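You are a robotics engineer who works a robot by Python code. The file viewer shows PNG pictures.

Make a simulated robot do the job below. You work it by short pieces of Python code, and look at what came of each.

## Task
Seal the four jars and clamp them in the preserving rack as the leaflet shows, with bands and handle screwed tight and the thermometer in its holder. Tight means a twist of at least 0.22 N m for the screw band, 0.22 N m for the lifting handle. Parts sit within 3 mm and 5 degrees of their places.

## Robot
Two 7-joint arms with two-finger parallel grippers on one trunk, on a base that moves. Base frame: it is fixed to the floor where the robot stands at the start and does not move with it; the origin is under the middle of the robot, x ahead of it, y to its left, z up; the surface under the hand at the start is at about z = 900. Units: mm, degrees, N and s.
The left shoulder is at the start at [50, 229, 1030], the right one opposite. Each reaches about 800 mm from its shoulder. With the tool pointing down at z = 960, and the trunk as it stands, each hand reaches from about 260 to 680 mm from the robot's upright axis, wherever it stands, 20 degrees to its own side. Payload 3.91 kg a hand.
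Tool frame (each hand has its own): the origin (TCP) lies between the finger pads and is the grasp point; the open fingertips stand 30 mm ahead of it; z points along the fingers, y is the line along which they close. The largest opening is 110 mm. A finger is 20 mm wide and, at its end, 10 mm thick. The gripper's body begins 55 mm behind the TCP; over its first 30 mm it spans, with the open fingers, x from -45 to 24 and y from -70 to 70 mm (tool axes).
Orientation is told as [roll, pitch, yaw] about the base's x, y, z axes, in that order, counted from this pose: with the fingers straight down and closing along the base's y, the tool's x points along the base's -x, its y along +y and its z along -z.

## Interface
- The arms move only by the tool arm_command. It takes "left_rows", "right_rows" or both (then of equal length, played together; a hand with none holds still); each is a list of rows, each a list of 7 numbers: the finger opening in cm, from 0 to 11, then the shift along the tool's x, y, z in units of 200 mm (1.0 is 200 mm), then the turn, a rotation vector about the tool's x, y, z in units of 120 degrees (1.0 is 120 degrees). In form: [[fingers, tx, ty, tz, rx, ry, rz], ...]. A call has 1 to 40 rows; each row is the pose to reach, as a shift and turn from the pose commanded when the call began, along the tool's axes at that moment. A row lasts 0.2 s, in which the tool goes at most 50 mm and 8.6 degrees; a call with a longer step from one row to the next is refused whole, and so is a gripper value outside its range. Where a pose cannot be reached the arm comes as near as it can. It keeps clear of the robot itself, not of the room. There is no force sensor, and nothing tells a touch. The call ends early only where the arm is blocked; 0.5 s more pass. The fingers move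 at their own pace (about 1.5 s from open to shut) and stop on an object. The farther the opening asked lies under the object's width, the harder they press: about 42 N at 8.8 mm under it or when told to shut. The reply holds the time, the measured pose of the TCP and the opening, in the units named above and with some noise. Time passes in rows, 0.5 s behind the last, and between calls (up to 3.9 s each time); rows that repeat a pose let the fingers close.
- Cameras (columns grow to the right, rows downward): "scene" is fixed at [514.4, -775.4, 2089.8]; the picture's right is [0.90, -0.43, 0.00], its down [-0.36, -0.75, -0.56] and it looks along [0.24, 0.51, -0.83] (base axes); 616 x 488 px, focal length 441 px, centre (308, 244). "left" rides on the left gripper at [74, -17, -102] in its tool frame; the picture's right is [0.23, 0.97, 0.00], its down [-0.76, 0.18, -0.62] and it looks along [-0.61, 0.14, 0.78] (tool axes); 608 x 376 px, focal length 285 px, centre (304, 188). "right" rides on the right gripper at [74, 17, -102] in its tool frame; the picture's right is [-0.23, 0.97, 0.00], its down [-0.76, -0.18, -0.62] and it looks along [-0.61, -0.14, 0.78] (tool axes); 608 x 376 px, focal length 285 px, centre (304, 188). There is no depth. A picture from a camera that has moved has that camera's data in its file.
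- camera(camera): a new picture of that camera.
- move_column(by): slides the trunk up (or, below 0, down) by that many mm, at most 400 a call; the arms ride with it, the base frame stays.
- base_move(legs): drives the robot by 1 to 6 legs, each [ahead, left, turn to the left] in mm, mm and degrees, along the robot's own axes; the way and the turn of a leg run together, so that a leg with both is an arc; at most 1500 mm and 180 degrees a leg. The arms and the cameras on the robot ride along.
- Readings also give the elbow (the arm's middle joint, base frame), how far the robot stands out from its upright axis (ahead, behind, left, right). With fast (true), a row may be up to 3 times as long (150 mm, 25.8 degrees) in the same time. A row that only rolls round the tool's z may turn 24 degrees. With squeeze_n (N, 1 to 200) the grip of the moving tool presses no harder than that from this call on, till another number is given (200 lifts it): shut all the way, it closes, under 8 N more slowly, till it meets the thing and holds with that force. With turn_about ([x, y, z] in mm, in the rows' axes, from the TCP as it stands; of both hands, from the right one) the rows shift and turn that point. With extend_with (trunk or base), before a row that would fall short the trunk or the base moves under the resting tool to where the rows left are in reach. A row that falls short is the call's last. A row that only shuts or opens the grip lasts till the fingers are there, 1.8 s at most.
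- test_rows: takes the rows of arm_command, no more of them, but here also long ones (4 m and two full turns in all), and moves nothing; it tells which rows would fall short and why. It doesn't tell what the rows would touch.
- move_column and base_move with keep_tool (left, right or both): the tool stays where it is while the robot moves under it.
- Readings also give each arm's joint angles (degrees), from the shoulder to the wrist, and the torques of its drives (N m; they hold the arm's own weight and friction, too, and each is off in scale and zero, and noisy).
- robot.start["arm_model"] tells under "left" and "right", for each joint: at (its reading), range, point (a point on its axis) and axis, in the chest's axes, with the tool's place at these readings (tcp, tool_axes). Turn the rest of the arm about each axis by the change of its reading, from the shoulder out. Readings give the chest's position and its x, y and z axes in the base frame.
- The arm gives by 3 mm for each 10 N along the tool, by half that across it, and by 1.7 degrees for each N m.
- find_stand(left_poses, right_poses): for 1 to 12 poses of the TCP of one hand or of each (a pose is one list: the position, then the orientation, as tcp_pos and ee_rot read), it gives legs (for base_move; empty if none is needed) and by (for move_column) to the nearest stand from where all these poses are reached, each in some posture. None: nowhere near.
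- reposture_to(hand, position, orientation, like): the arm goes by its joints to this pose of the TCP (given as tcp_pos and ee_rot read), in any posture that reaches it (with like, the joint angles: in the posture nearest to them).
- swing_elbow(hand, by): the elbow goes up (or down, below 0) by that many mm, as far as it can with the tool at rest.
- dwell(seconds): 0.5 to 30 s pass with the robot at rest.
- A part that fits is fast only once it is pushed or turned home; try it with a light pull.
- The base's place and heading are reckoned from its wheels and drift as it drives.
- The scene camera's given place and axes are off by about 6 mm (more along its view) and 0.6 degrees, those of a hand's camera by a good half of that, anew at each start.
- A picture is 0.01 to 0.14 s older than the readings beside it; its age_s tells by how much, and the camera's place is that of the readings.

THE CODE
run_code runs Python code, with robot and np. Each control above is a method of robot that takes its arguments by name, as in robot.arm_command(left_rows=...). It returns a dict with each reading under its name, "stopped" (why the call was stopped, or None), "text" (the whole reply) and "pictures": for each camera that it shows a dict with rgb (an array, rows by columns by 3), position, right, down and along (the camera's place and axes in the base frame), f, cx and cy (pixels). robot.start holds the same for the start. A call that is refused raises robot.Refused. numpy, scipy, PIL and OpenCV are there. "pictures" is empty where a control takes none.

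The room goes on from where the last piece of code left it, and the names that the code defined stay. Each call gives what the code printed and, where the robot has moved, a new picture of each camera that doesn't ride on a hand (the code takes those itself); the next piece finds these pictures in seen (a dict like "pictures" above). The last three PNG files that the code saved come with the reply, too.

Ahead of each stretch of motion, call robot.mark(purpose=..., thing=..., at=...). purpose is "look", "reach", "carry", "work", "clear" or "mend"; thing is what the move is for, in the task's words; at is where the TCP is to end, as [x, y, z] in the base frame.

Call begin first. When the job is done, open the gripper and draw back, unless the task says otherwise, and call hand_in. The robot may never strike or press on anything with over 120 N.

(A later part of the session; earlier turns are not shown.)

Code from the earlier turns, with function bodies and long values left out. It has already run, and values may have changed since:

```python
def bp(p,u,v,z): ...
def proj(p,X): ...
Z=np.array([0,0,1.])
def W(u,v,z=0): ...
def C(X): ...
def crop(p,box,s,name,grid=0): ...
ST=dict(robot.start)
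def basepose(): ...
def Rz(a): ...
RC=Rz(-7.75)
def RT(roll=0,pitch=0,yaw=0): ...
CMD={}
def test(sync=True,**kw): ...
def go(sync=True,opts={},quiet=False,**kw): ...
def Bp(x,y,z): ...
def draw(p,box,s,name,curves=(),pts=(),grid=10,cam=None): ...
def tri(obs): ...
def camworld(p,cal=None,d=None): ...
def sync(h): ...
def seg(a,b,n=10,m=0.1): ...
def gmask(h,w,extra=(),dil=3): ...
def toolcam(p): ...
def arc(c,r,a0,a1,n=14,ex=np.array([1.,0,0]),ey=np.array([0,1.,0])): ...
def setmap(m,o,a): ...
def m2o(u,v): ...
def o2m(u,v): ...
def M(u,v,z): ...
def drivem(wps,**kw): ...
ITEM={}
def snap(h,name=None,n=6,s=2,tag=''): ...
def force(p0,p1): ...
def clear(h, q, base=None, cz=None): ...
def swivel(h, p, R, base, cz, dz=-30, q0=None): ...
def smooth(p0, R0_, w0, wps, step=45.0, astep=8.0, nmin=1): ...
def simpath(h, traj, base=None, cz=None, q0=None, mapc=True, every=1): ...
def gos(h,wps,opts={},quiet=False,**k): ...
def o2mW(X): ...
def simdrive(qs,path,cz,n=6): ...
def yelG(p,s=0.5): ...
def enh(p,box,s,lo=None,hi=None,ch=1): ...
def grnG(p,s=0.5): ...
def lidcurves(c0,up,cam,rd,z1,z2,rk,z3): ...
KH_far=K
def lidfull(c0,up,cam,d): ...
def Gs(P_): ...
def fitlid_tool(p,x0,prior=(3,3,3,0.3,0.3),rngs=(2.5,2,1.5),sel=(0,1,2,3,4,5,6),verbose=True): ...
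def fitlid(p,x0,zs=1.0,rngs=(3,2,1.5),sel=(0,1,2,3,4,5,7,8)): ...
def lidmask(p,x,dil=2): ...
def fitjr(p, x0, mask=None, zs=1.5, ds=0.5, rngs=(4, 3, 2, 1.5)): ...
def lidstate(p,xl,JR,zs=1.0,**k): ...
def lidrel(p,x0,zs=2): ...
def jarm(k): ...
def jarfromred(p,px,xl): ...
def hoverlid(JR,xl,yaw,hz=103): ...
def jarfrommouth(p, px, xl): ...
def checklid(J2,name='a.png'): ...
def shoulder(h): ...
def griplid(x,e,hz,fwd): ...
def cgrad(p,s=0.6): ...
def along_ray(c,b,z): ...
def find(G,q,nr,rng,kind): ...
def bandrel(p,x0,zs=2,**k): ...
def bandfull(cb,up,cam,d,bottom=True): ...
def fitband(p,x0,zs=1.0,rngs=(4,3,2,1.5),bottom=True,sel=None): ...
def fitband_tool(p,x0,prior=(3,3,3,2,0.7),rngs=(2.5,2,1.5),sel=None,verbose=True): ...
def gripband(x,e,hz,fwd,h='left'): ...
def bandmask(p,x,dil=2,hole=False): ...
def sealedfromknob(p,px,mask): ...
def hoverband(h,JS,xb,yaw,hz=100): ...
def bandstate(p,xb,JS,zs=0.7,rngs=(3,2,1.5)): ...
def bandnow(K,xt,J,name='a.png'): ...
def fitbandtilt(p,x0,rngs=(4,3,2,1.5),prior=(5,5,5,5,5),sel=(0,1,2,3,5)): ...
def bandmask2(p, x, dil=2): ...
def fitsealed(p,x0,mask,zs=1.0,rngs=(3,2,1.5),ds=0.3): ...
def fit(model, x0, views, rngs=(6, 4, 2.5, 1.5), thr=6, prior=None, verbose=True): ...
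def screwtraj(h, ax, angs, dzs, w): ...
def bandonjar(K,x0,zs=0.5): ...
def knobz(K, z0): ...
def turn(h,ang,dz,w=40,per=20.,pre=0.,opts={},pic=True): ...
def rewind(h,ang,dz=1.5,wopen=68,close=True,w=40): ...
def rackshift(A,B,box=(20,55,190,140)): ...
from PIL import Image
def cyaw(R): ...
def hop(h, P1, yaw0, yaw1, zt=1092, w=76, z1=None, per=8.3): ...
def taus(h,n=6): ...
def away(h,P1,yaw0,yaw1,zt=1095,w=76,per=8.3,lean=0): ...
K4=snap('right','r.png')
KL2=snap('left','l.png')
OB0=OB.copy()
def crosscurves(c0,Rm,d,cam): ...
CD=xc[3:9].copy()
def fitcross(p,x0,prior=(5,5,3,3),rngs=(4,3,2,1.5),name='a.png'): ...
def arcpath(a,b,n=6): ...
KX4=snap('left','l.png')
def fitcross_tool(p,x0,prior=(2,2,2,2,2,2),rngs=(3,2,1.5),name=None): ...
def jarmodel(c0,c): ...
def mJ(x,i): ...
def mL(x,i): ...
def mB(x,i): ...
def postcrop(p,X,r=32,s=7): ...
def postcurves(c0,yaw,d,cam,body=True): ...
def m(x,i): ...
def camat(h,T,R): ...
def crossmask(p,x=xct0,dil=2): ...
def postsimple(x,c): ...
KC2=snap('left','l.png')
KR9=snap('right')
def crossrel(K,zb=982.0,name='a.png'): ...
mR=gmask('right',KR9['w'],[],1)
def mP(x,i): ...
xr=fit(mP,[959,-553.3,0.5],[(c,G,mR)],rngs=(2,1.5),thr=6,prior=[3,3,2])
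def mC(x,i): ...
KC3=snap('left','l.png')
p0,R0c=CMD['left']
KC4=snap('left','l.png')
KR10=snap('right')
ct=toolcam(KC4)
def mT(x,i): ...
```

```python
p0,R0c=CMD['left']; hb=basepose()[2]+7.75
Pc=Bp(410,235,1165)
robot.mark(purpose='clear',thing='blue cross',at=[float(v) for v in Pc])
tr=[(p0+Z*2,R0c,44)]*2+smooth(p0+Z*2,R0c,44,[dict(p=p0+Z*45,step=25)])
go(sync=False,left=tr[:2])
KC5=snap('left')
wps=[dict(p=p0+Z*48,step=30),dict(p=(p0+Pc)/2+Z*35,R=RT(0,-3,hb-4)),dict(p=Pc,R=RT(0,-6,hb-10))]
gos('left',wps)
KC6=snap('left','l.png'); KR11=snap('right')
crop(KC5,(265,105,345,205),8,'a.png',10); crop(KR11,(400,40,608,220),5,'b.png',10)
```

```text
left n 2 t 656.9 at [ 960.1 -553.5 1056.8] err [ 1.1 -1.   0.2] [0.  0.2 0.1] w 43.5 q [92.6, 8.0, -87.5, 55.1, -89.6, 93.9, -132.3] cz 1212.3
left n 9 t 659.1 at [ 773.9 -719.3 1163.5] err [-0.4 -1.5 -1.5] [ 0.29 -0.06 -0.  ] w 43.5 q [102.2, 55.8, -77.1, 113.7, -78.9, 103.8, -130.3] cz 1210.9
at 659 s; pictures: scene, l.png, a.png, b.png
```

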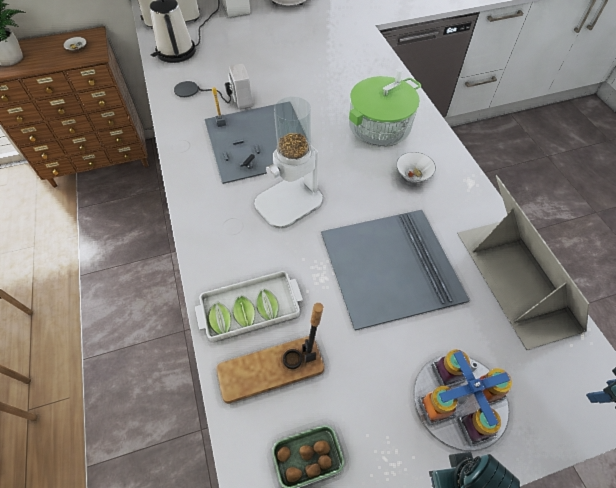

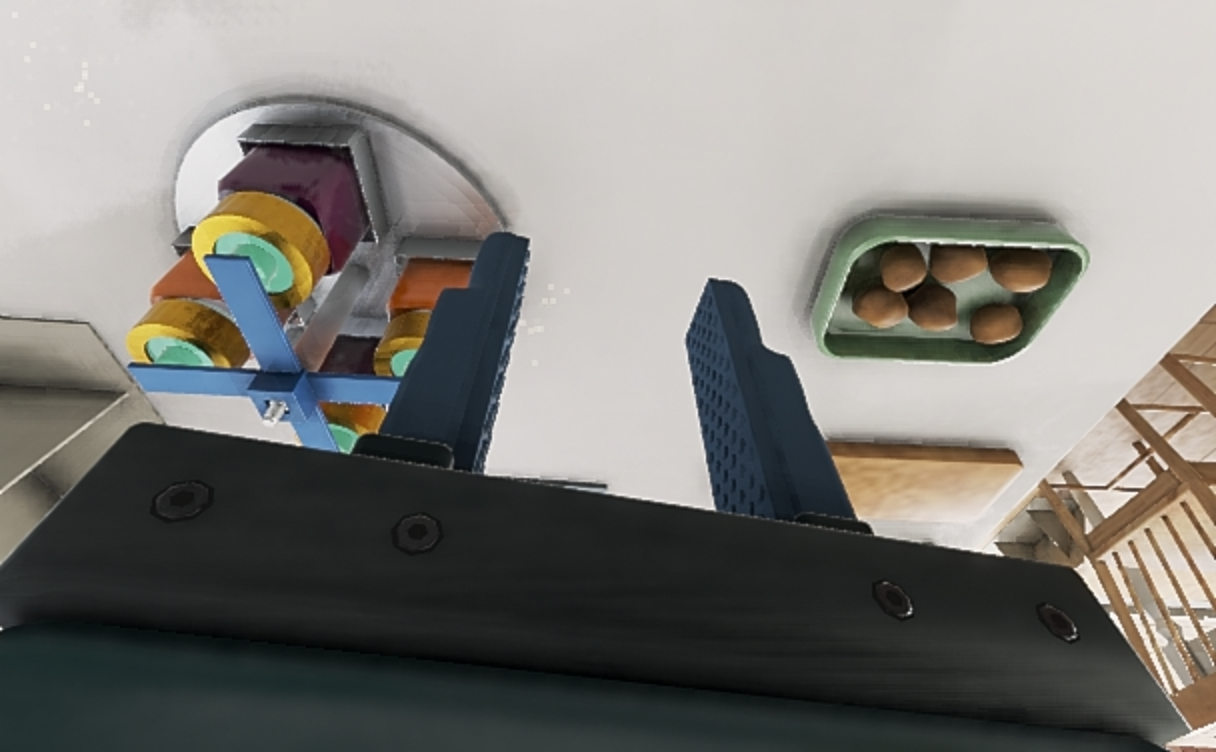

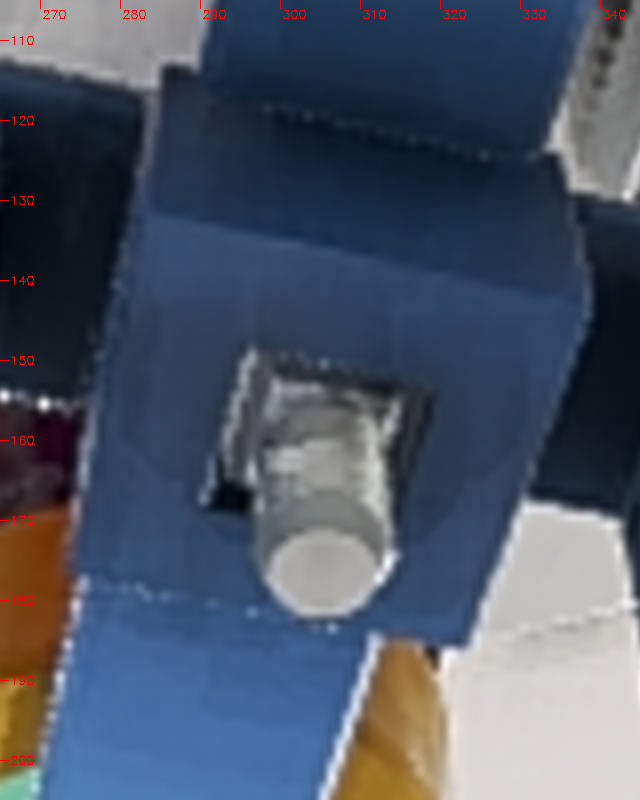

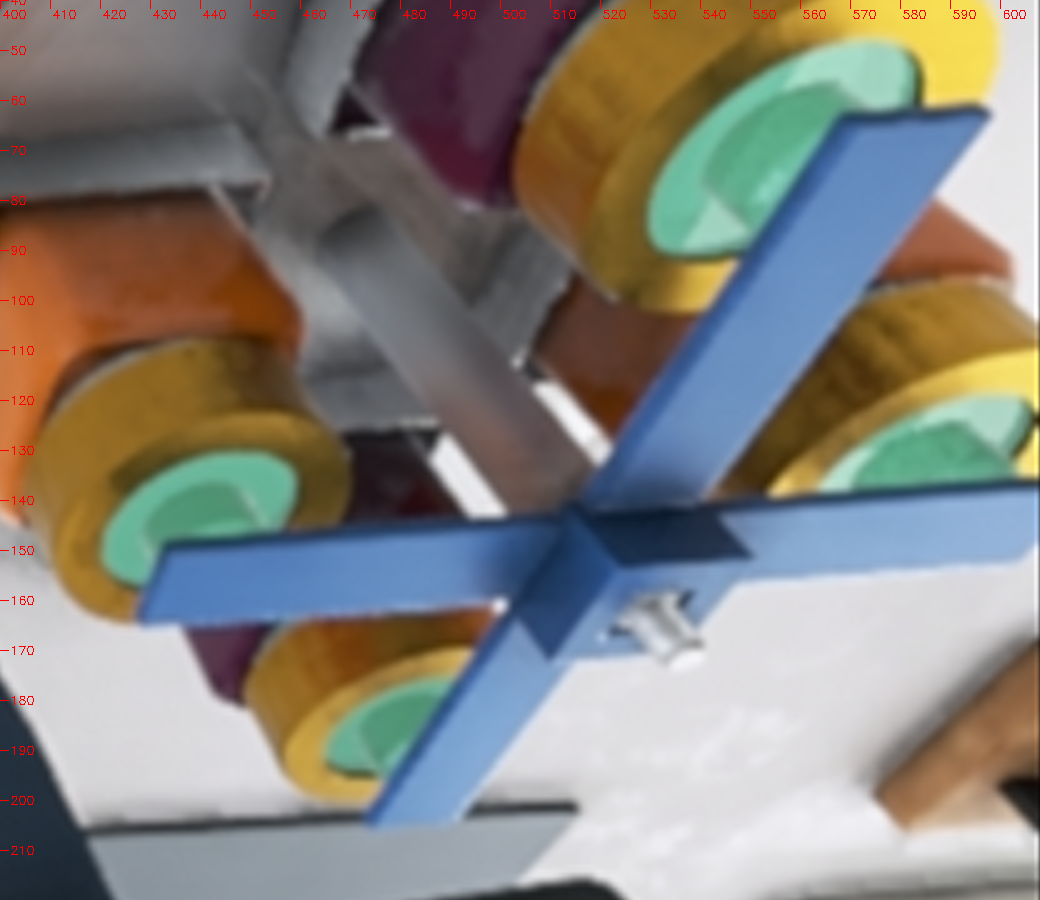

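```python
print(rackshift(KR9,KR11,(380,0,520,130)))
c=camworld(KR9); c11=dict(c); c11['rgb']=KR11['rgb']; G=cgrad(KR11)
def mC(x,i):
    L,w,_,a,H,s=CD; t=x[4]; Rm=RC@Rz(x[3]); P=lambda *v:W(*x[:3])+Rm@np.array(v); S=lambda A,B,n=12:(np.linspace(A,B,n),'edge')
    return [S(P(20,-w,0),P(85,-w,0)),S(P(35,w,t),P(85,w,t)),S(P(w,-20,0),P(w,-85,0)),S(P(-w,-32,t),P(-w,-85,t)),S(P(w,30,0),P(w,85,0)),S(P(-25,-w,0),P(-70,-w,0)),S(P(-35,w,t),P(-70,w,t)),S(P(-w,35,t),P(-w,85,t)),S(P(L,-8,0),P(L,8,0),5),S(P(-8,-L,0),P(8,-L,0),5),S(P(-8,L,t),P(8,L,t),5)]
xcr=fit(mC,[xr[0],xr[1],1017.5,-0.3,3.5],[(c11,G,mR)],rngs=(3,2,1.5),thr=6,prior=[0.1,0.1,3,1,2]); print('shoulder',1018.3+xr[2])
draw(c11,(400,40,608,220),5,'b.png',[P for P,k in mC(xcr,0)])
qr=np.array(ST['right_joint angles']); ql=np.array(ST['left_joint angles'])
route=[(1130,-1103,89),(450,-1140,45),(70,-740,0),(128,570,0)]
pts=[route[0]]+sum([arcpath(a,b,n) for a,b,n in zip(route[:-1],route[1:],(5,4,10))],[])
simdrive({'right':qr,'left':ql},pts,1212,n=1)
```

```text
(-0.95, 0.66)
fit [ 955.83 -548.51 1016.92    0.26    4.14] n 83 of 111 med 0.45 inl 0.81
shoulder 1016.7573918230521
[ 1000. -1152.    80.] [('right', [1252.0, -718.0, 1140.0], [447.0, 308.0, 267.0, 246.0, 339.0]), ('left', [842.0, -710.0, 1165.0], [526.0, 392.0, 336.0, 308.0, 398.0])]
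[  863. -1181.    71.] [('right', [1179.0, -790.0, 1140.0], [541.0, 363.0, 304.0, 280.0, 369.0]), ('left', [775.0, -720.0, 1165.0], [530.0, 421.0, 388.0, 362.0, 450.0])]
[  724. -1189.    63.] [('right', [1095.0, -851.0, 1140.0], [601.0, 401.0, 345.0, 325.0, 412.0]), ('left', [707.0, -719.0, 1165.0], [534.0, 425.0, 399.0, 378.0, 470.0])]
[  585. -1175.    54.] [('right', [1004.0, -898.0, 1140.0], [647.0, 448.0, 396.0, 380.0, 465.0]), ('left', [640.0, -708.0, 1165.0], [537.0, 429.0, 403.0, 382.0, 474.0])]
[  450. -1140.    45.] [('right', [906.0, -930.0, 1140.0], [701.0, 502.0, 453.0, 439.0, 522.0]), ('left', [576.0, -687.0, 1165.0], [540.0, 433.0, 407.0, 386.0, 478.0])]
[  327. -1070.    34.] [('right', [816.0, -954.0, 1140.0], [766.0, 558.0, 512.0, 496.0, 580.0]), ('left', [539.0, -651.0, 1165.0], [510.0, 418.0, 393.0, 369.0, 464.0])]
[ 220. -978.   22.] [('right', [722.0, -959.0, 1140.0], [830.0, 612.0, 568.0, 550.0, 634.0]), ('left', [510.0, -608.0, 1165.0], [477.0, 400.0, 374.0, 348.0, 445.0])]
[ 133. -866.   11.] [('right', [629.0, -946.0, 1140.0], [888.0, 653.0, 620.0, 600.0, 674.0]), ('left', [490.0, -560.0, 1165.0], [441.0, 377.0, 352.0, 323.0, 422.0])]
[  70. -740.    0.] [('right', [541.0, -914.0, 1140.0], [877.0, 645.0, 628.0, 594.0, 665.0]), ('left', [479.0, -509.0, 1165.0], [403.0, 349.0, 326.0, 295.0, 396.0])]
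[  76. -609.    0.] [('right', [547.0, -783.0, 1140.0], [776.0, 526.0, 506.0, 473.0, 546.0]), ('left', [485.0, -378.0, 1165.0], [421.0, 296.0, 263.0, 242.0, 335.0])]
[  82. -478.    0.] [('right', [553.0, -652.0, 1140.0], [675.0, 414.0, 389.0, 358.0, 435.0]), ('left', [491.0, -247.0, 1165.0], [471.0, 281.0, 246.0, 242.0, 316.0])]
[  87. -347.    0.] [('right', [558.0, -521.0, 1140.0], [574.0, 313.0, 283.0, 257.0, 337.0]), ('left', [497.0, -116.0, 1165.0], [445.0, 316.0, 285.0, 268.0, 346.0])]
[  93. -216.    0.] [('right', [564.0, -390.0, 1140.0], [476.0, 239.0, 201.0, 189.0, 266.0]), ('left', [502.0, 15.0, 1165.0], [424.0, 355.0, 345.0, 320.0, 411.0])]
[ 99. -85.   0.] [('right', [570.0, -259.0, 1140.0], [393.0, 212.0, 172.0, 159.0, 245.0]), ('left', [508.0, 146.0, 1165.0], [429.0, 295.0, 283.0, 265.0, 350.0])]
[105.  46.   0.] [('right', [576.0, -128.0, 1140.0], [337.0, 244.0, 213.0, 182.0, 283.0]), ('left', [514.0, 277.0, 1165.0], [396.0, 273.0, 260.0, 255.0, 326.0])]
[111. 177.   0.] [('right', [582.0, 3.0, 1140.0], [320.0, 296.0, 300.0, 265.0, 354.0]), ('left', [520.0, 408.0, 1165.0], [349.0, 291.0, 278.0, 272.0, 338.0])]
[116. 308.   0.] [('right', [587.0, 134.0, 1140.0], [345.0, 243.0, 226.0, 215.0, 287.0]), ('left', [526.0, 539.0, 1165.0], [342.0, 317.0, 283.0, 248.0, 356.0])]
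[122. 439.   0.] [('right', [593.0, 265.0, 1140.0], [408.0, 208.0, 191.0, 184.0, 259.0]), ('left', [531.0, 670.0, 1165.0], [376.0, 296.0, 231.0, 208.0, 305.0])]
[128. 570.   0.] [('right', [599.0, 396.0, 1140.0], [361.0, 222.0, 207.0, 185.0, 276.0]), ('left', [537.0, 801.0, 1165.0], [436.0, 300.0, 233.0, 216.0, 303.0])]
at 659 s; pictures: b.png
```

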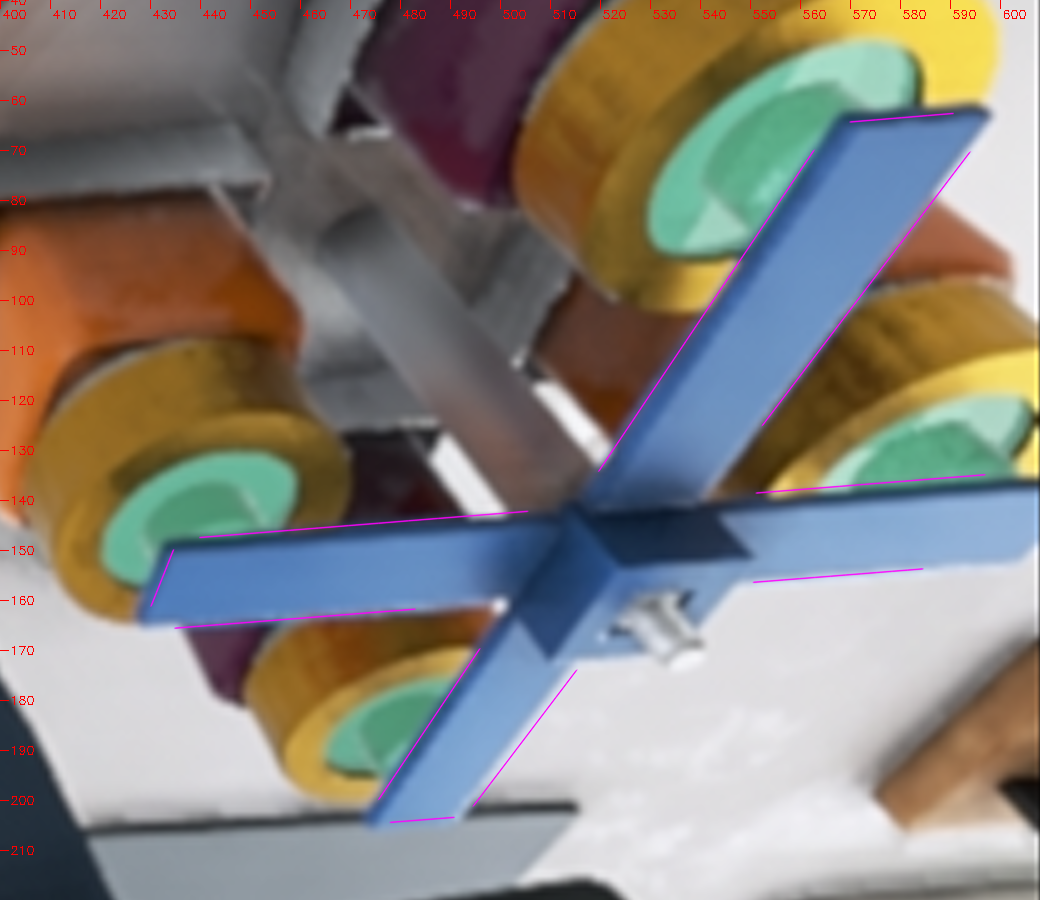

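```python
S1=robot.camera(camera='scene')['pictures']['scene']
a=crop(KL2,(325,120,425,195),6,None,10); b=crop(S1,(215,130,265,180),9,None,10)
c=camworld(KH_far); print(C(c['position']),KH_far['t'])
Image.fromarray(np.hstack([a,b])).save('a.png')
Image.fromarray(KH_far['rgb']).resize((1216,752),Image.LANCZOS).save('b.png')
crop(S1,(200,78,240,135),12,'c.png',10);
```

```text
[1067.89906285  172.58411197 1266.07341418] 382.3
at 659 s; pictures: a.png, b.png, c.png
```

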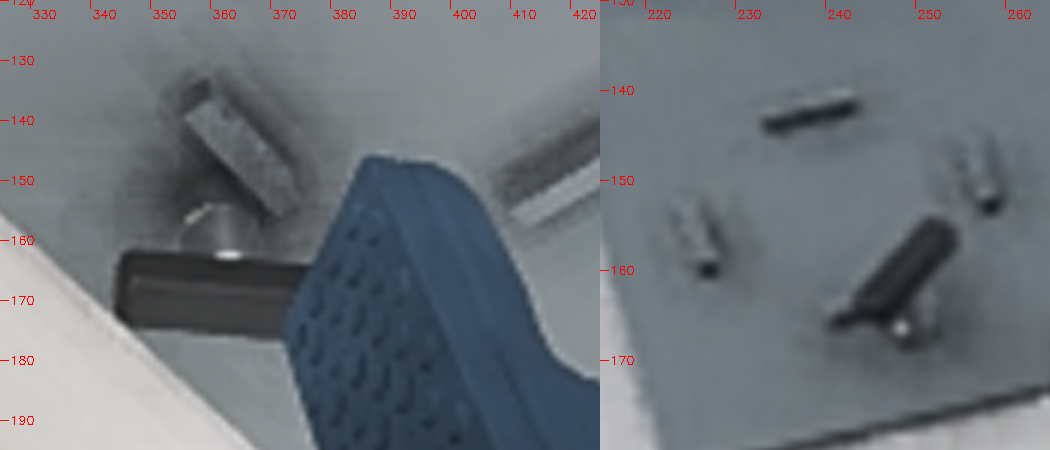

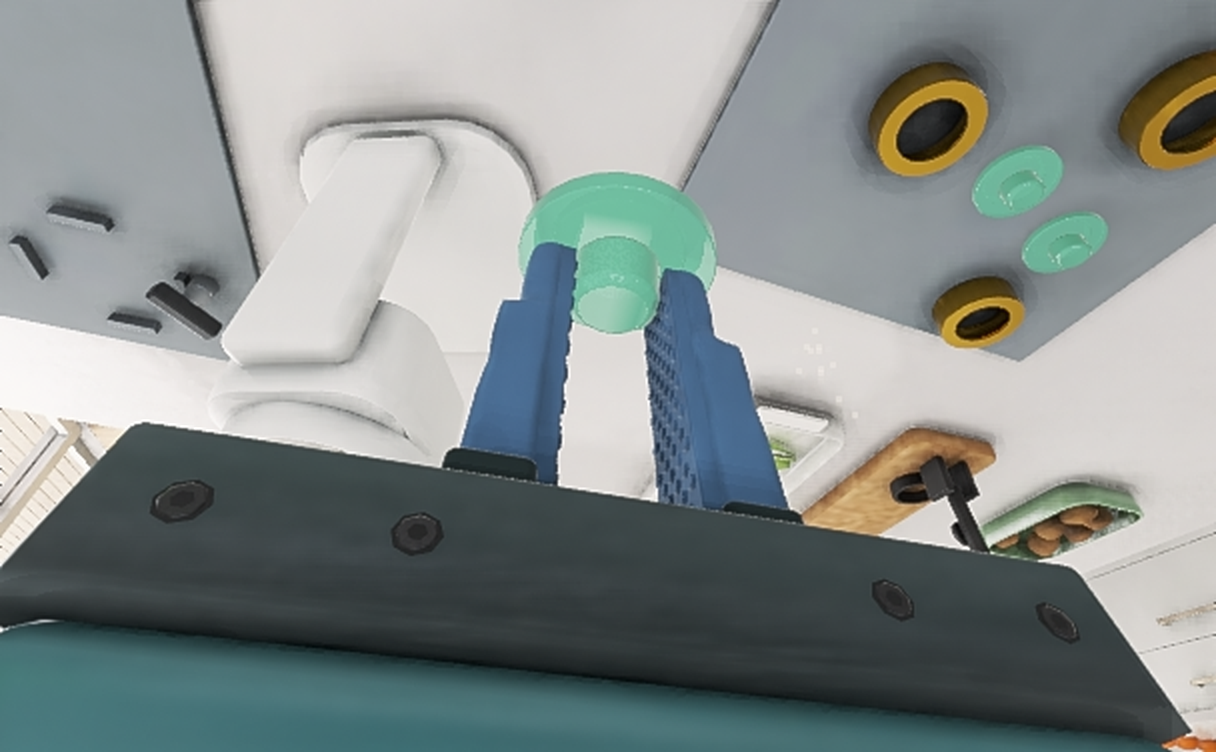

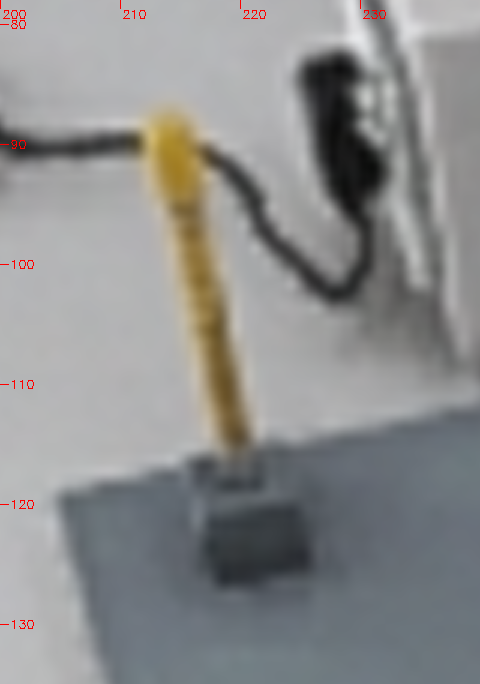

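```python
A=C(bp(S1,244.3,163.8,947)); B=C(bp(S1,253,155.3,947)); print(A,B,(A+B)/2,np.linalg.norm(A-B),np.degrees(np.arctan2(*(B-A)[[1,0]])))
c=camworld(KL2); A=C(bp(c,345,174,947)); B=C(bp(c,372,176.5,947)); print(A,B,np.degrees(np.arctan2(*(B-A)[[1,0]])))
print(C(bp(c,361,158,915))+[112.9,37,0])
for hd in (0,10,15,20):
  for bv in (540,570,600):
    b=(130,bv,hd); out=[]
    for h,item,z,yaw in (('right',(765,455),962,45),('left',(706,724),1078,0)):
        sh=np.array(b[:2])+Rz(hd)[:2,:2]@[50,229 if h=='left' else -229]; d=np.array(item)-sh
        q,e=swivel(h,W(*item,z),RT(0,0,yaw),b,1212,q0=[95,20,-90,60,-85,90,-140]); out.append((h,round(np.linalg.norm(np.r_[d,z+190-1212])),q.round().tolist(),round(e,1),clear(h,q,b,1212).tolist()))
    print(b,*out,sep='\n   ')
```

```text
[740.81359527 445.76459164 947.        ] [780.70263836 477.92756584 947.        ] [760.75811682 461.84607874 947.        ] 51.240537353805856 38.87961441779369
[636.12317912 394.53415733 947.        ] [666.25859876 420.52248233 947.        ] 40.773981595053414
[763.764137   453.53575397 915.        ]
(130, 540, 0)
   ('right', 605, [90.0, 11.0, -105.0, 58.0, -90.0, 73.0, -169.0], np.float64(51.6), [264.0, 140.0, 131.0, 97.0, 184.0])
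   ('left', 531, [82.0, 25.0, -64.0, 67.0, -106.0, 108.0, -142.0], np.float64(0.0), [246.0, 140.0, 68.0, 57.0, 126.0])
(130, 570, 0)
   ('right', 599, [91.0, 15.0, -106.0, 61.0, -90.0, 72.0, -169.0], np.float64(54.2), [268.0, 145.0, 134.0, 99.0, 187.0])
   ('left', 534, [82.0, 21.0, -64.0, 66.0, -107.0, 108.0, -140.0], np.float64(0.0), [246.0, 140.0, 68.0, 57.0, 126.0])
(130, 600, 0)
   ('right', 594, [93.0, 19.0, -108.0, 64.0, -90.0, 71.0, -169.0], np.float64(57.7), [273.0, 150.0, 138.0, 103.0, 192.0])
   ('left', 539, [83.0, 17.0, -64.0, 64.0, -108.0, 108.0, -138.0], np.float64(0.0), [246.0, 140.0, 68.0, 57.0, 126.0])
(130, 540, 10)
   ('right', 565, [90.0, 26.0, -103.0, 66.0, -90.0, 76.0, -169.0], np.float64(33.2), [230.0, 123.0, 121.0, 88.0, 169.0])
   ('left', 571, [82.0, 5.0, -57.0, 49.0, -118.0, 108.0, -153.0], np.float64(0.0), [246.0, 140.0, 68.0, 57.0, 126.0])
(130, 570, 10)
   ('right', 559, [91.0, 30.0, -105.0, 69.0, -90.0, 75.0, -169.0], np.float64(37.0), [236.0, 128.0, 124.0, 91.0, 173.0])
   ('left', 575, [82.0, 1.0, -56.0, 47.0, -120.0, 109.0, -151.0], np.float64(0.0), [246.0, 140.0, 68.0, 57.0, 126.0])
(130, 600, 10)
   ('right', 554, [93.0, 34.0, -107.0, 72.0, -90.0, 74.0, -169.0], np.float64(41.6), [243.0, 134.0, 128.0, 94.0, 178.0])
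   ('left', 580, [82.0, -4.0, -53.0, 44.0, -123.0, 109.0, -150.0], np.float64(0.0), [246.0, 140.0, 68.0, 57.0, 126.0])
(130, 540, 15)
   ('right', 545, [90.0, 34.0, -102.0, 70.0, -90.0, 77.0, -169.0], np.float64(25.4), [215.0, 115.0, 116.0, 84.0, 162.0])
   ('left', 592, [82.0, -8.0, -43.0, 37.0, -136.0, 109.0, -162.0], np.float64(0.0), [247.0, 140.0, 68.0, 56.0, 126.0])
(130, 570, 15)
   ('right', 539, [92.0, 38.0, -104.0, 74.0, -90.0, 76.0, -169.0], np.float64(29.8), [222.0, 121.0, 120.0, 87.0, 167.0])
   ('left', 595, [86.0, -9.0, -56.0, 34.0, -122.0, 105.0, -158.0], np.float64(0.1), [258.0, 143.0, 68.0, 56.0, 126.0])
(130, 600, 15)
   ('right', 535, [93.0, 42.0, -107.0, 76.0, -90.0, 74.0, -169.0], np.float64(35.0), [230.0, 127.0, 124.0, 91.0, 172.0])
   ('left', 600, [84.0, -16.0, -41.0, 30.0, -139.0, 107.0, -159.0], np.float64(0.0), [254.0, 142.0, 68.0, 56.0, 126.0])
(130, 540, 20)
   ('right', 526, [90.0, 42.0, -101.0, 75.0, -90.0, 78.0, -169.0], np.float64(18.6), [203.0, 107.0, 112.0, 80.0, 157.0])
   ('left', 612, [94.0, -18.0, -78.0, 13.0, -100.0, 96.0, -169.0], np.float64(0.9), [282.0, 147.0, 68.0, 56.0, 126.0])
(130, 570, 20)
   ('right', 520, [92.0, 47.0, -104.0, 78.0, -90.0, 77.0, -169.0], np.float64(23.7), [211.0, 114.0, 116.0, 84.0, 162.0])
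   ('left', 615, [96.0, -20.0, -88.0, 15.0, -89.0, 94.0, -165.0], np.float64(3.5), [286.0, 147.0, 68.0, 56.0, 127.0])
(130, 600, 20)
   ('right', 516, [94.0, 50.0, -108.0, 81.0, -90.0, 75.0, -169.0], np.float64(29.6), [220.0, 122.0, 121.0, 88.0, 168.0])
   ('left', 619, [96.0, -20.0, -89.0, 20.0, -87.0, 93.0, -160.0], np.float64(8.6), [293.0, 148.0, 68.0, 56.0, 128.0])
at 659 s; pictures: none, as the robot has not moved
```

```python
ITEM['handle']=np.array([763.,456.]); ITEM['thermo']=np.array([706.,724.])
robot.mark(purpose='reach',thing='lifting handle',at=[float(v) for v in M(763,456,962)])
r=drivem([(450,-1140,45),(70,-740,0),(125,575,7)])
print(r['stopped']); sync('right'); sync('left')
KLh=snap('left','l.png'); KRh=snap('right','r.png')
```

```text
legs [[-309.1, 625.6, -43.68], [-203.2, 528.4, -45.0], [135.3, 1310.0, 7.0]]
t 680.8 base uvh [-31.2 548.6] 8.75 chest z 1211.5 out [505.0, 295.0, 540.0, 495.0]
  left [ 338.2  842.7 1165.1] [-0.2 -6.1 -1.6] w 43.5 q [102.2, 55.6, -77.2, 113.4, -78.8, 103.9, -130.4]
  right [ 458.7  450.7 1138.7] [ -0.  -11.8  19. ] w 50.0 q [101.6, 44.5, -83.6, 105.2, -87.3, 94.3, -129.3]
map [109. 586.]
None
at 681 s; pictures: scene, l.png, r.png
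```

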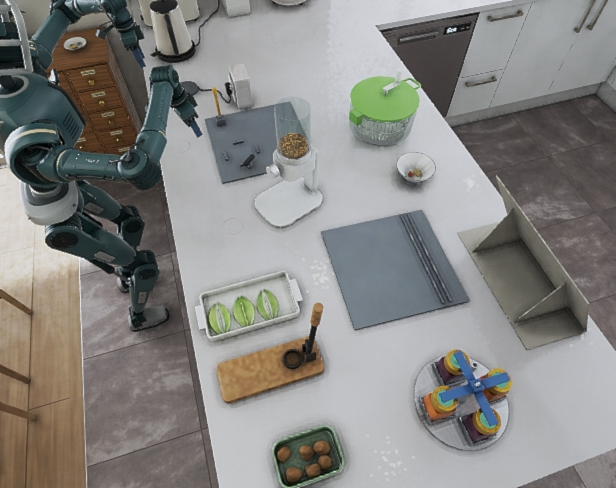

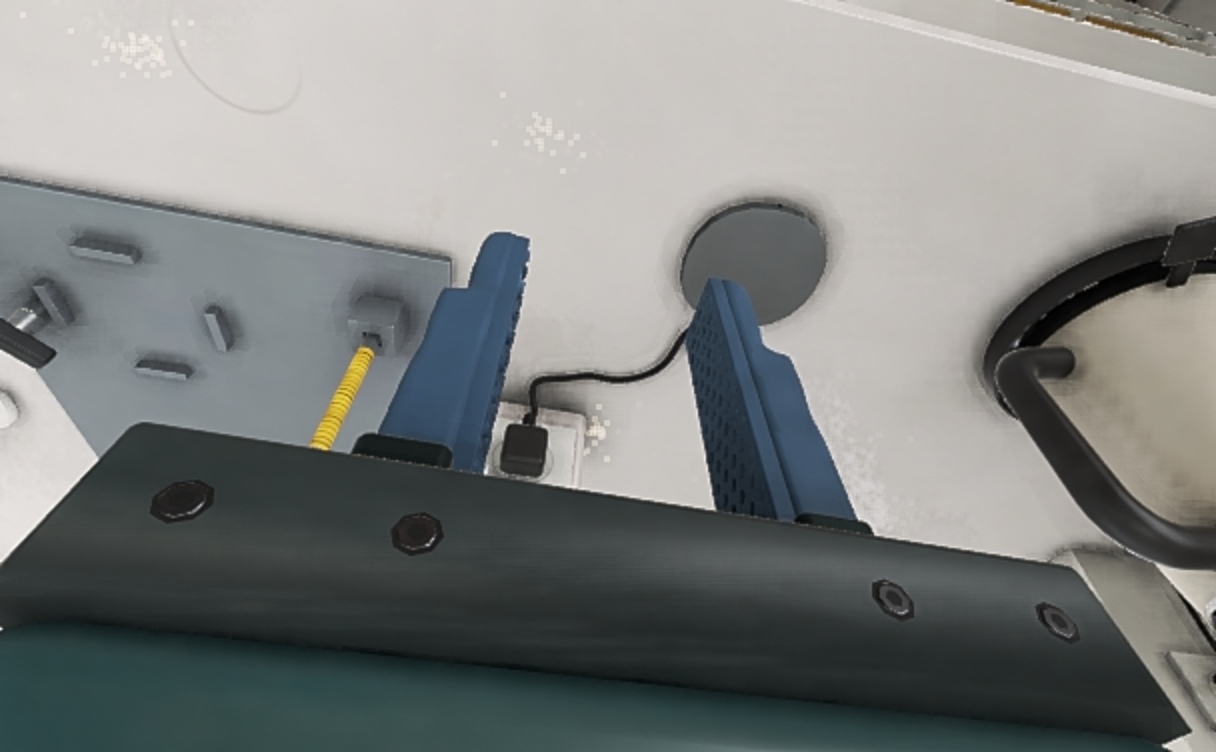

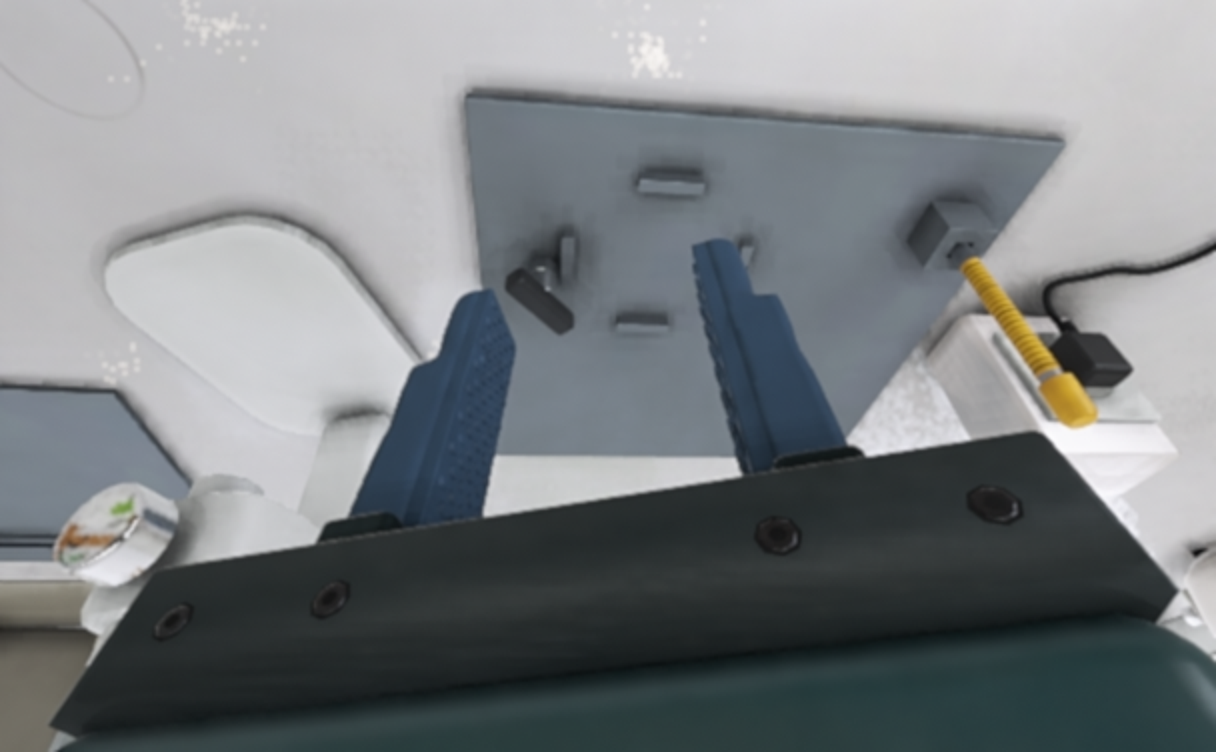

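```python
cR=camworld(KRh); cL=camworld(KLh)
pa=C(bp(cR,233.3,48.5,907)); pb=C(bp(cR,532,72.5,907)); print(pa,pb,m2o(*ITEM['m1A']),np.degrees(np.arctan2(*(pb-pa)[[1,0]])), C(bp(cL,225.5,130,907)))
a=crop(KRh,(240,105,310,175),8,None,10); b=crop(KLh,(0,125,70,195),8,None,10)
c_=crop(KRh,(440,90,580,230),4,None,10); d_=crop(KLh,(140,135,230,225),560/90,None,10)
Image.fromarray(np.vstack([np.hstack([a,b]),np.hstack([c_,d_[:560,:560]])])).save('a.png')
```

```text
[508.98532519 394.14609273 907.        ] [508.17049306 750.76660314 907.        ] [509.09117295 384.29554026] 90.13091328057334 [504.26212143 751.98580648 907.        ]
at 681 s; pictures: a.png
```

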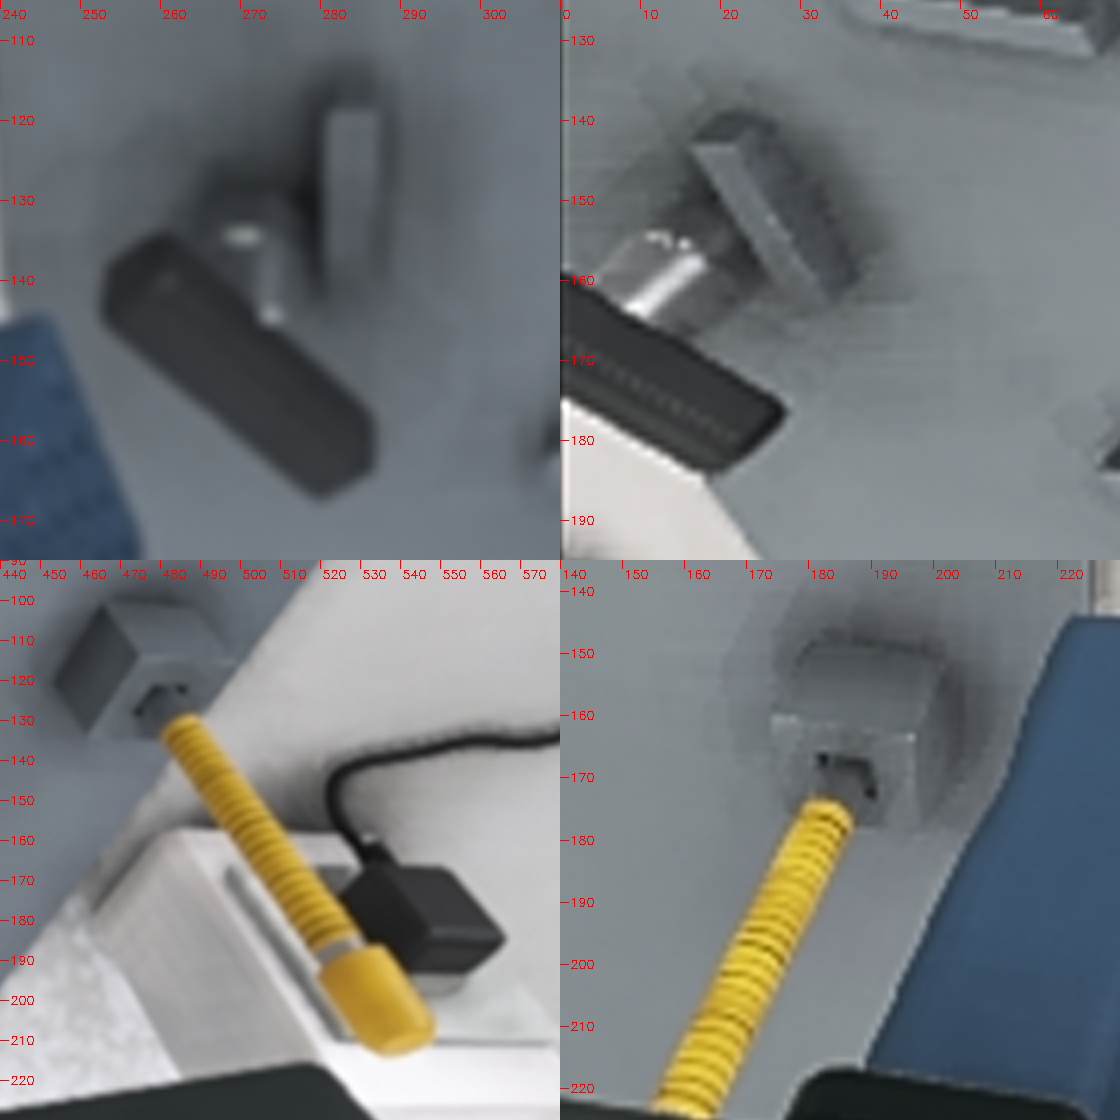

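```python
setmap(ITEM['m1A'],[508,394.5],0.0)
def boxsil(c0,Rm,hx,hy,z0,z1,cam,n=8):
    # silhouette edges of a box, in a fixed order (hidden ones are sent far away)
    cp=Rm.T@(cam['position']-c0); out=[]
    lo=np.array([-hx,-hy,z0]); hi=np.array([hx,hy,z1])
    for ax in range(3):
        i,j=[k for k in range(3) if k!=ax]
        for si in(0,1):
            for sj in(0,1):
                fi=(cp[i]>hi[i]) if si else (cp[i]<lo[i]); fj=(cp[j]>hi[j]) if sj else (cp[j]<lo[j])
                A=np.zeros(3);B=np.zeros(3); A[ax]=lo[ax];B[ax]=hi[ax]; A[i]=B[i]=(hi if si else lo)[i]; A[j]=B[j]=(hi if sj else lo)[j]
                nn=n*2 if ax==0 else n//2
                out.append((seg(c0+Rm@A,c0+Rm@B,nn,0.08 if ax==0 else 0.2)+(0 if fi!=fj else Z*1e4),'edge'))
    return out
def cylsil(c0,up,r,h0,h1,cam,n=8):
    ex=cam['position']-c0; ex=ex-up*(ex@up); D=np.linalg.norm(ex); ex/=D; ey=np.cross(up,ex)
    return [(seg(c0+up*h0+r*(sg*ey*np.sqrt(1-(r/D)**2)+ex*r/D),c0+up*h1+r*(sg*ey*np.sqrt(1-(r/D)**2)+ex*r/D),n),'edge') for sg in(1,-1)]
print(C(tri([(cR,280,167.3),(cL,18.5,184.5)])[0]), C(tri([(cR,286.5,156),(cL,28,176.5)])[0]))
print(C(bp(cR,267.5,153,947)))
X,res=tri([(cR,486,133),(cL,182.5,177)]); print(C(X),res)
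X,res=tri([(cR,480.5,127),(cL,186,170.5)]); print(C(X),res)
```

```text
[642.30806839 449.92588297 952.42127343] [634.01603252 458.49145241 939.75422615]
[622.47658409 432.8413061  947.        ]
[564.92457229 701.94634846 955.44808976] [[-0.0, -0.3], [-0.0, 0.2]]
[566.00637374 702.24289129 941.02713992] [[-0.0, -0.8], [-0.0, 0.7]]
at 681 s; pictures: none, as the robot has not moved
```

```python
c2=camworld(KL2); cs=[cR,cL,c2]; ps=[KRh,KLh,KL2]
def mH(x,i):
    off=[W(0,0,0),W(x[7],x[8],0),W(x[9],x[10],0)][i]
    return boxsil(W(x[0],x[1],0)+off,RC@Rz(x[2]),x[3],x[4],x[5],x[6],cs[i])
xh=fit(mH,[620,432,40,25,6,939,951,0,0,27.5,-15],[(c,cgrad(p),gmask(p['h'],p['w'],[],1)) for c,p in zip(cs,ps)],rngs=(4,3,2,1.5),thr=8,prior=[5,5,4,4,2,4,4,1.5,1.5,2,2])
ims=[draw(c,b,6,None,[P for P,k in mH(xh,i)]) for i,(c,b) in enumerate(zip(cs,[(240,105,310,175),(0,125,70,195),(330,125,400,195)]))]
Image.fromarray(np.hstack(ims)).save('a.png')
# thermometer
c4=camworld(KX4); ct=[cR,cL,c4]; pt=[KRh,KLh,KX4]
def mT(x,i):
    off=[W(0,0,0),W(x[7],x[8],0),W(x[9],x[10],0)][i]; c=ct[i]
    up=RC@np.array([np.sin(np.radians(x[2])),np.sin(np.radians(x[3])),1]); up/=np.linalg.norm(up); c0=W(x[0],x[1],940)+off
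    ex=c['position']-c0; ex=ex-up*(ex@up); ex/=np.linalg.norm(ex); ey=np.cross(up,ex)
    return cylsil(c0,up,x[4],20,95,c,20)+cylsil(c0,up,x[5],x[11]+1,x[6]-3,c,8)+[(arc(c0+up*x[11],x[5],-60,60,10,ex,ey),'edge'),(arc(c0+up*(x[6]-1),x[5]-0.5,125,235,10,ex,ey),'edge')]
xt_=fit(mT,[565.5,702,0,0,4.5,7.5,126,0,0,27.5,-15,106],[(c,cgrad(p),gmask(p['h'],p['w'],[],1)) for c,p in zip(ct,pt)],rngs=(8,6,4,3,2,1.5),thr=15,prior=[3,3,3,3,1,1,5,1.5,1.5,2,2,5])
ims=[draw(c,b,4,None,[P for P,k in mT(xt_,i)]) for i,(c,b) in enumerate(zip(ct,[(460,100,560,230),(135,110,215,240),(470,0,608,130)]))]
Image.fromarray(np.hstack(ims)).save('b.png')
```

```text
fit [620.67 436.64  42.13  26.3    6.36 938.66 952.25  -0.9    0.4   27.09 -18.38] n 107 of 288 med 0.11 inl 1.0
fit [564.69 703.01   1.55  -0.57   5.56  10.18 132.33  -0.48  -0.74  25.08 -12.61 110.17] n 115 of 228 med 0.22 inl 0.83
at 681 s; pictures: a.png, b.png
```

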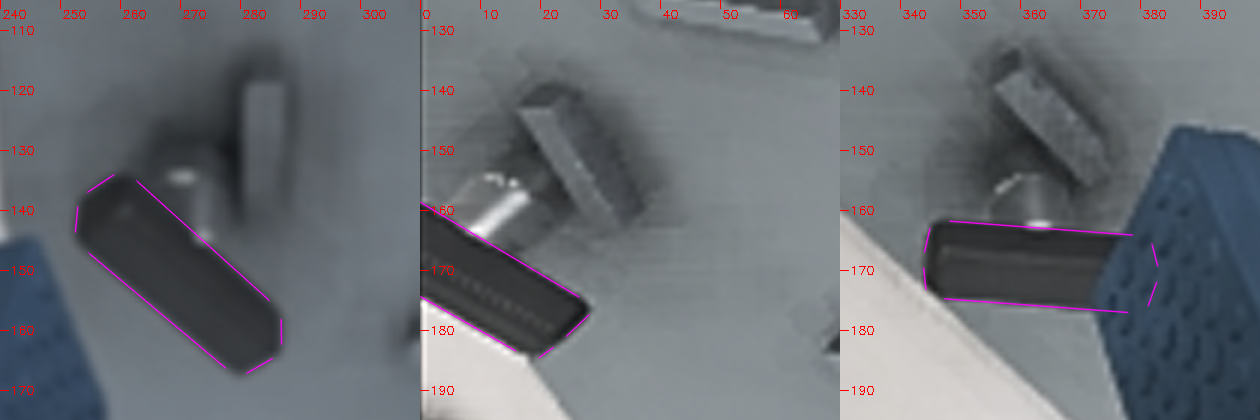

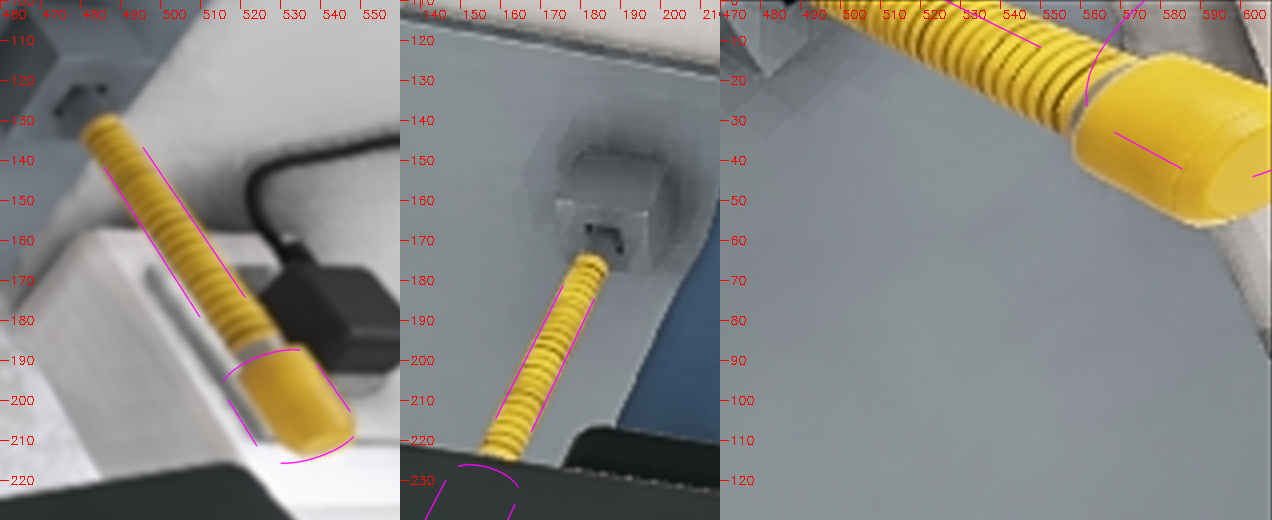

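```python
print(C(bp(c4,599,42,1070)),C(bp(cR,540,208,1070)))
X4=C(bp(c4,599,42,1070))
xt_=fit(mT,[565,702.5,0.5,0,5,8,130,0,0,X4[0]-566,X4[1]-702,110],[(c,cgrad(p),gmask(p['h'],p['w'],[],1)) for c,p in zip(ct,pt)],rngs=(5,4,3,2,1.5),thr=15,prior=[3,3,3,3,1,1,5,1.5,1.5,4,4,5])
ims=[draw(c,b,4,None,[P for P,k in mT(xt_,i)]) for i,(c,b) in enumerate(zip(ct,[(460,100,560,230),(135,110,215,240),(470,0,608,130)]))]
Image.fromarray(np.hstack(ims)).save('b.png')
```

```text
[ 599.40047588  683.18240953 1070.        ] [ 565.74157134  702.92262468 1070.        ]
fit [565.86 701.9   -0.35   0.08   5.62   7.76 133.74  -0.09  -0.15  33.21 -18.57 109.75] n 166 of 228 med 0.17 inl 0.95
at 681 s; pictures: b.png
```

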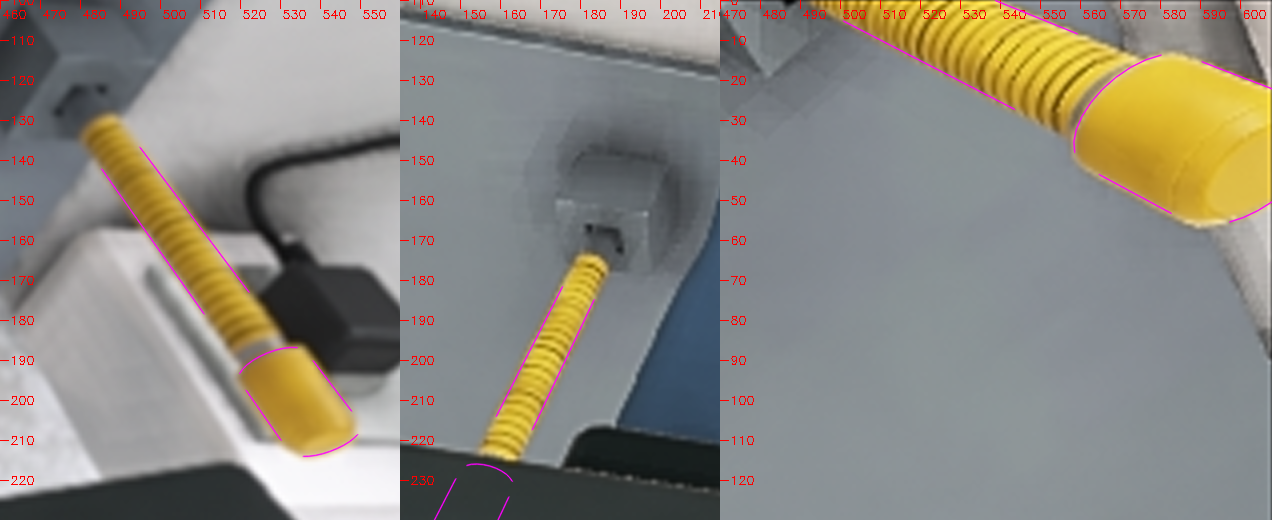

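```python
ITEM['handle']=o2m(620.5,436.6); ITEM['thermo']=o2m(565.6,702); print(ITEM['handle'],ITEM['thermo'])
p0,R0c=CMD['right']; y0=cyaw(R0c); n=20
ss=lambda x:(lambda y:y*y*(3-2*y))(np.clip(x,0,1))
PH=W(620.5,436.6,1003); trr=[]
for a in np.arange(1,n+1)/n:
    s=ss(a/0.8); p=p0+(PH-p0)*s; p[2]=p0[2]+(PH[2]-p0[2])*ss((a-0.25)/0.75)
    trr.append((p,RT(0,-11.8*(1-ss(a/0.9)),y0+(-138-y0)*a),36))
RTh=RT(0,-10,-8); TH0=W(565.6,702,1074); PL=TH0+Z*18-RTh@[0,0,30]-W(4,0,0)
trl=smooth(*CMD['left'],44,[dict(p=PL+W(-70,35,38),R=RT(0,-9,-6),w=40,step=22),dict(p=PL,R=RTh,step=14)])
trl=[(*CMD['left'],44)]*(n-len(trl))+trl
OB=OB0
simpath('right',trr+[(PH-Z*38,trr[-1][1],30)],every=4); simpath('left',trl+[(PL-Z*36+W(6,0,0),RTh,40),(PL+Z*30,RTh,40)],every=3)
t=test(sync=False,right=trr,left=trl); print(len(trl))
```

```text
[760.88062037 458.87265871] [705.98062037 724.27265871]
0 [ 461.  451. 1140.] [ 102.   43.  -84.  104.  -88.   95. -121.] 0.0 [303. 245. 238. 211. 306.]
4 [ 496.  447. 1140.] [103.  37. -87.  93. -89.  99. -96.] 0.0 [285. 220. 209. 199. 278.]
8 [ 555.  442. 1116.] [100.  30. -89.  72. -89.  99. -78.] 0.0 [267. 164. 158. 158. 220.]
12 [ 606.  438. 1065.] [ 95.  22. -91.  51. -89.  95. -60.] 0.0 [254. 119. 117. 100. 167.]
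16 [ 620.  437. 1017.] [ 90.  20. -91.  44. -90.  89. -33.] 0.0 [252. 103. 103.  73. 137.]
20 [620. 437. 965.] [ 85.  19. -92.  43. -91.  84. -10.] 0.0 [253. 103. 103.  71. 123.]
0 [ 338.  842. 1165.] [ 102.   56.  -77.  113.  -79.  104. -131.] 0.0 [797. 611. 604. 573. 640.]
3 [ 338.  842. 1165.] [ 102.   56.  -77.  113.  -79.  104. -131.] 0.0 [797. 611. 604. 573. 640.]
6 [ 378.  811. 1164.] [ 102.   47.  -79.  106.  -82.  102. -131.] 0.0 [796. 565. 557. 526. 593.]
9 [ 433.  772. 1163.] [ 101.   36.  -80.   93.  -85.  100. -134.] 0.0 [772. 504. 495. 464. 533.]
12 [ 479.  742. 1160.] [ 101.   27.  -81.   81.  -88.   98. -139.] 0.0 [728. 457. 447. 416. 485.]
15 [ 517.  721. 1151.] [ 100.   19.  -83.   70.  -90.   96. -144.] 0.0 [687. 420. 411. 380. 448.]
18 [ 548.  706. 1130.] [  98.   13.  -84.   60.  -92.   93. -149.] 0.0 [654. 393. 385. 353. 421.]
21 [ 556.  703. 1152.] [ 101.   10.  -83.   54.  -91.   94. -152.] 0.0 [640. 388. 379. 346. 415.]
20 rows: every row is in reach
20
at 681 s; pictures: scene
```

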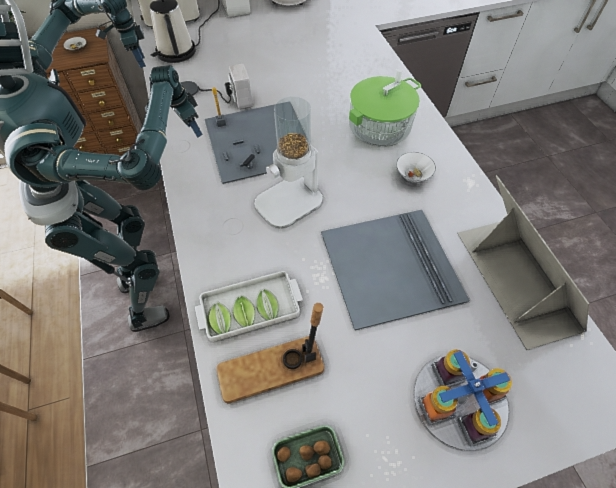

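```python
cK=dict(camworld(K4)); cK['position']=cK['position']+W(508-535.5,394.5-378.5,0)
X,res=tri([(cR,58,268),(cK,34,208)]); kn=C(X); print(kn,res,o2m(*kn[:2]))
def handpts(p,R,s=-1): return np.array([p+R@np.array(v) for v in [(x,y,z) for x in(-45,24) for y in(-70,70) for z in(-55,-85,-130)]+[(110,17,-110),(110,17,-135),(0,0,-190)]])
print([round(np.linalg.norm(C(handpts(p,R)[0])*0+np.array([C(q) for q in handpts(p,R)])-kn,axis=1).min()) for p,R,w in trr+[(PH-Z*38,trr[-1][1],30)]])
```

```text
[ 665.03992839  224.22377564 1084.28602593] [[0.4, -0.9], [-0.4, 0.9]] [805.42054877 246.49643434]
[257, 255, 253, 250, 246, 241, 235, 228, 221, 215, 210, 199, 184, 171, 159, 150, 143, 138, 134, 134, 134]
at 681 s; pictures: none, as the robot has not moved
```

```python
robot.mark(purpose='reach',thing='lifting handle and thermometer',at=[float(v) for v in W(620.5,436.6,965)])
go(sync=False,right=trr,left=trl)
KH1=snap('right','r.png'); KT1=snap('left','l.png')
```

```text
right n 20 t 685.3 at [ 620.2  435.9 1002.1] err [-0.3 -0.7 -0.9] [-0.22 -0.06 -0.05] w 36.0 q [87.7, 20.3, -89.0, 44.7, -91.8, 88.7, -9.1] cz 1211.9
left n 20 t 685.3 at [ 558.1  703.1 1121.1] err [ 1.6  0.4 -0.4] [ 0.08 -0.11 -0.13] w 39.5 q [97.3, 11.0, -83.4, 56.5, -93.3, 91.8, -151.1] cz 1211.9
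at 685 s; pictures: scene, r.png, l.png
```

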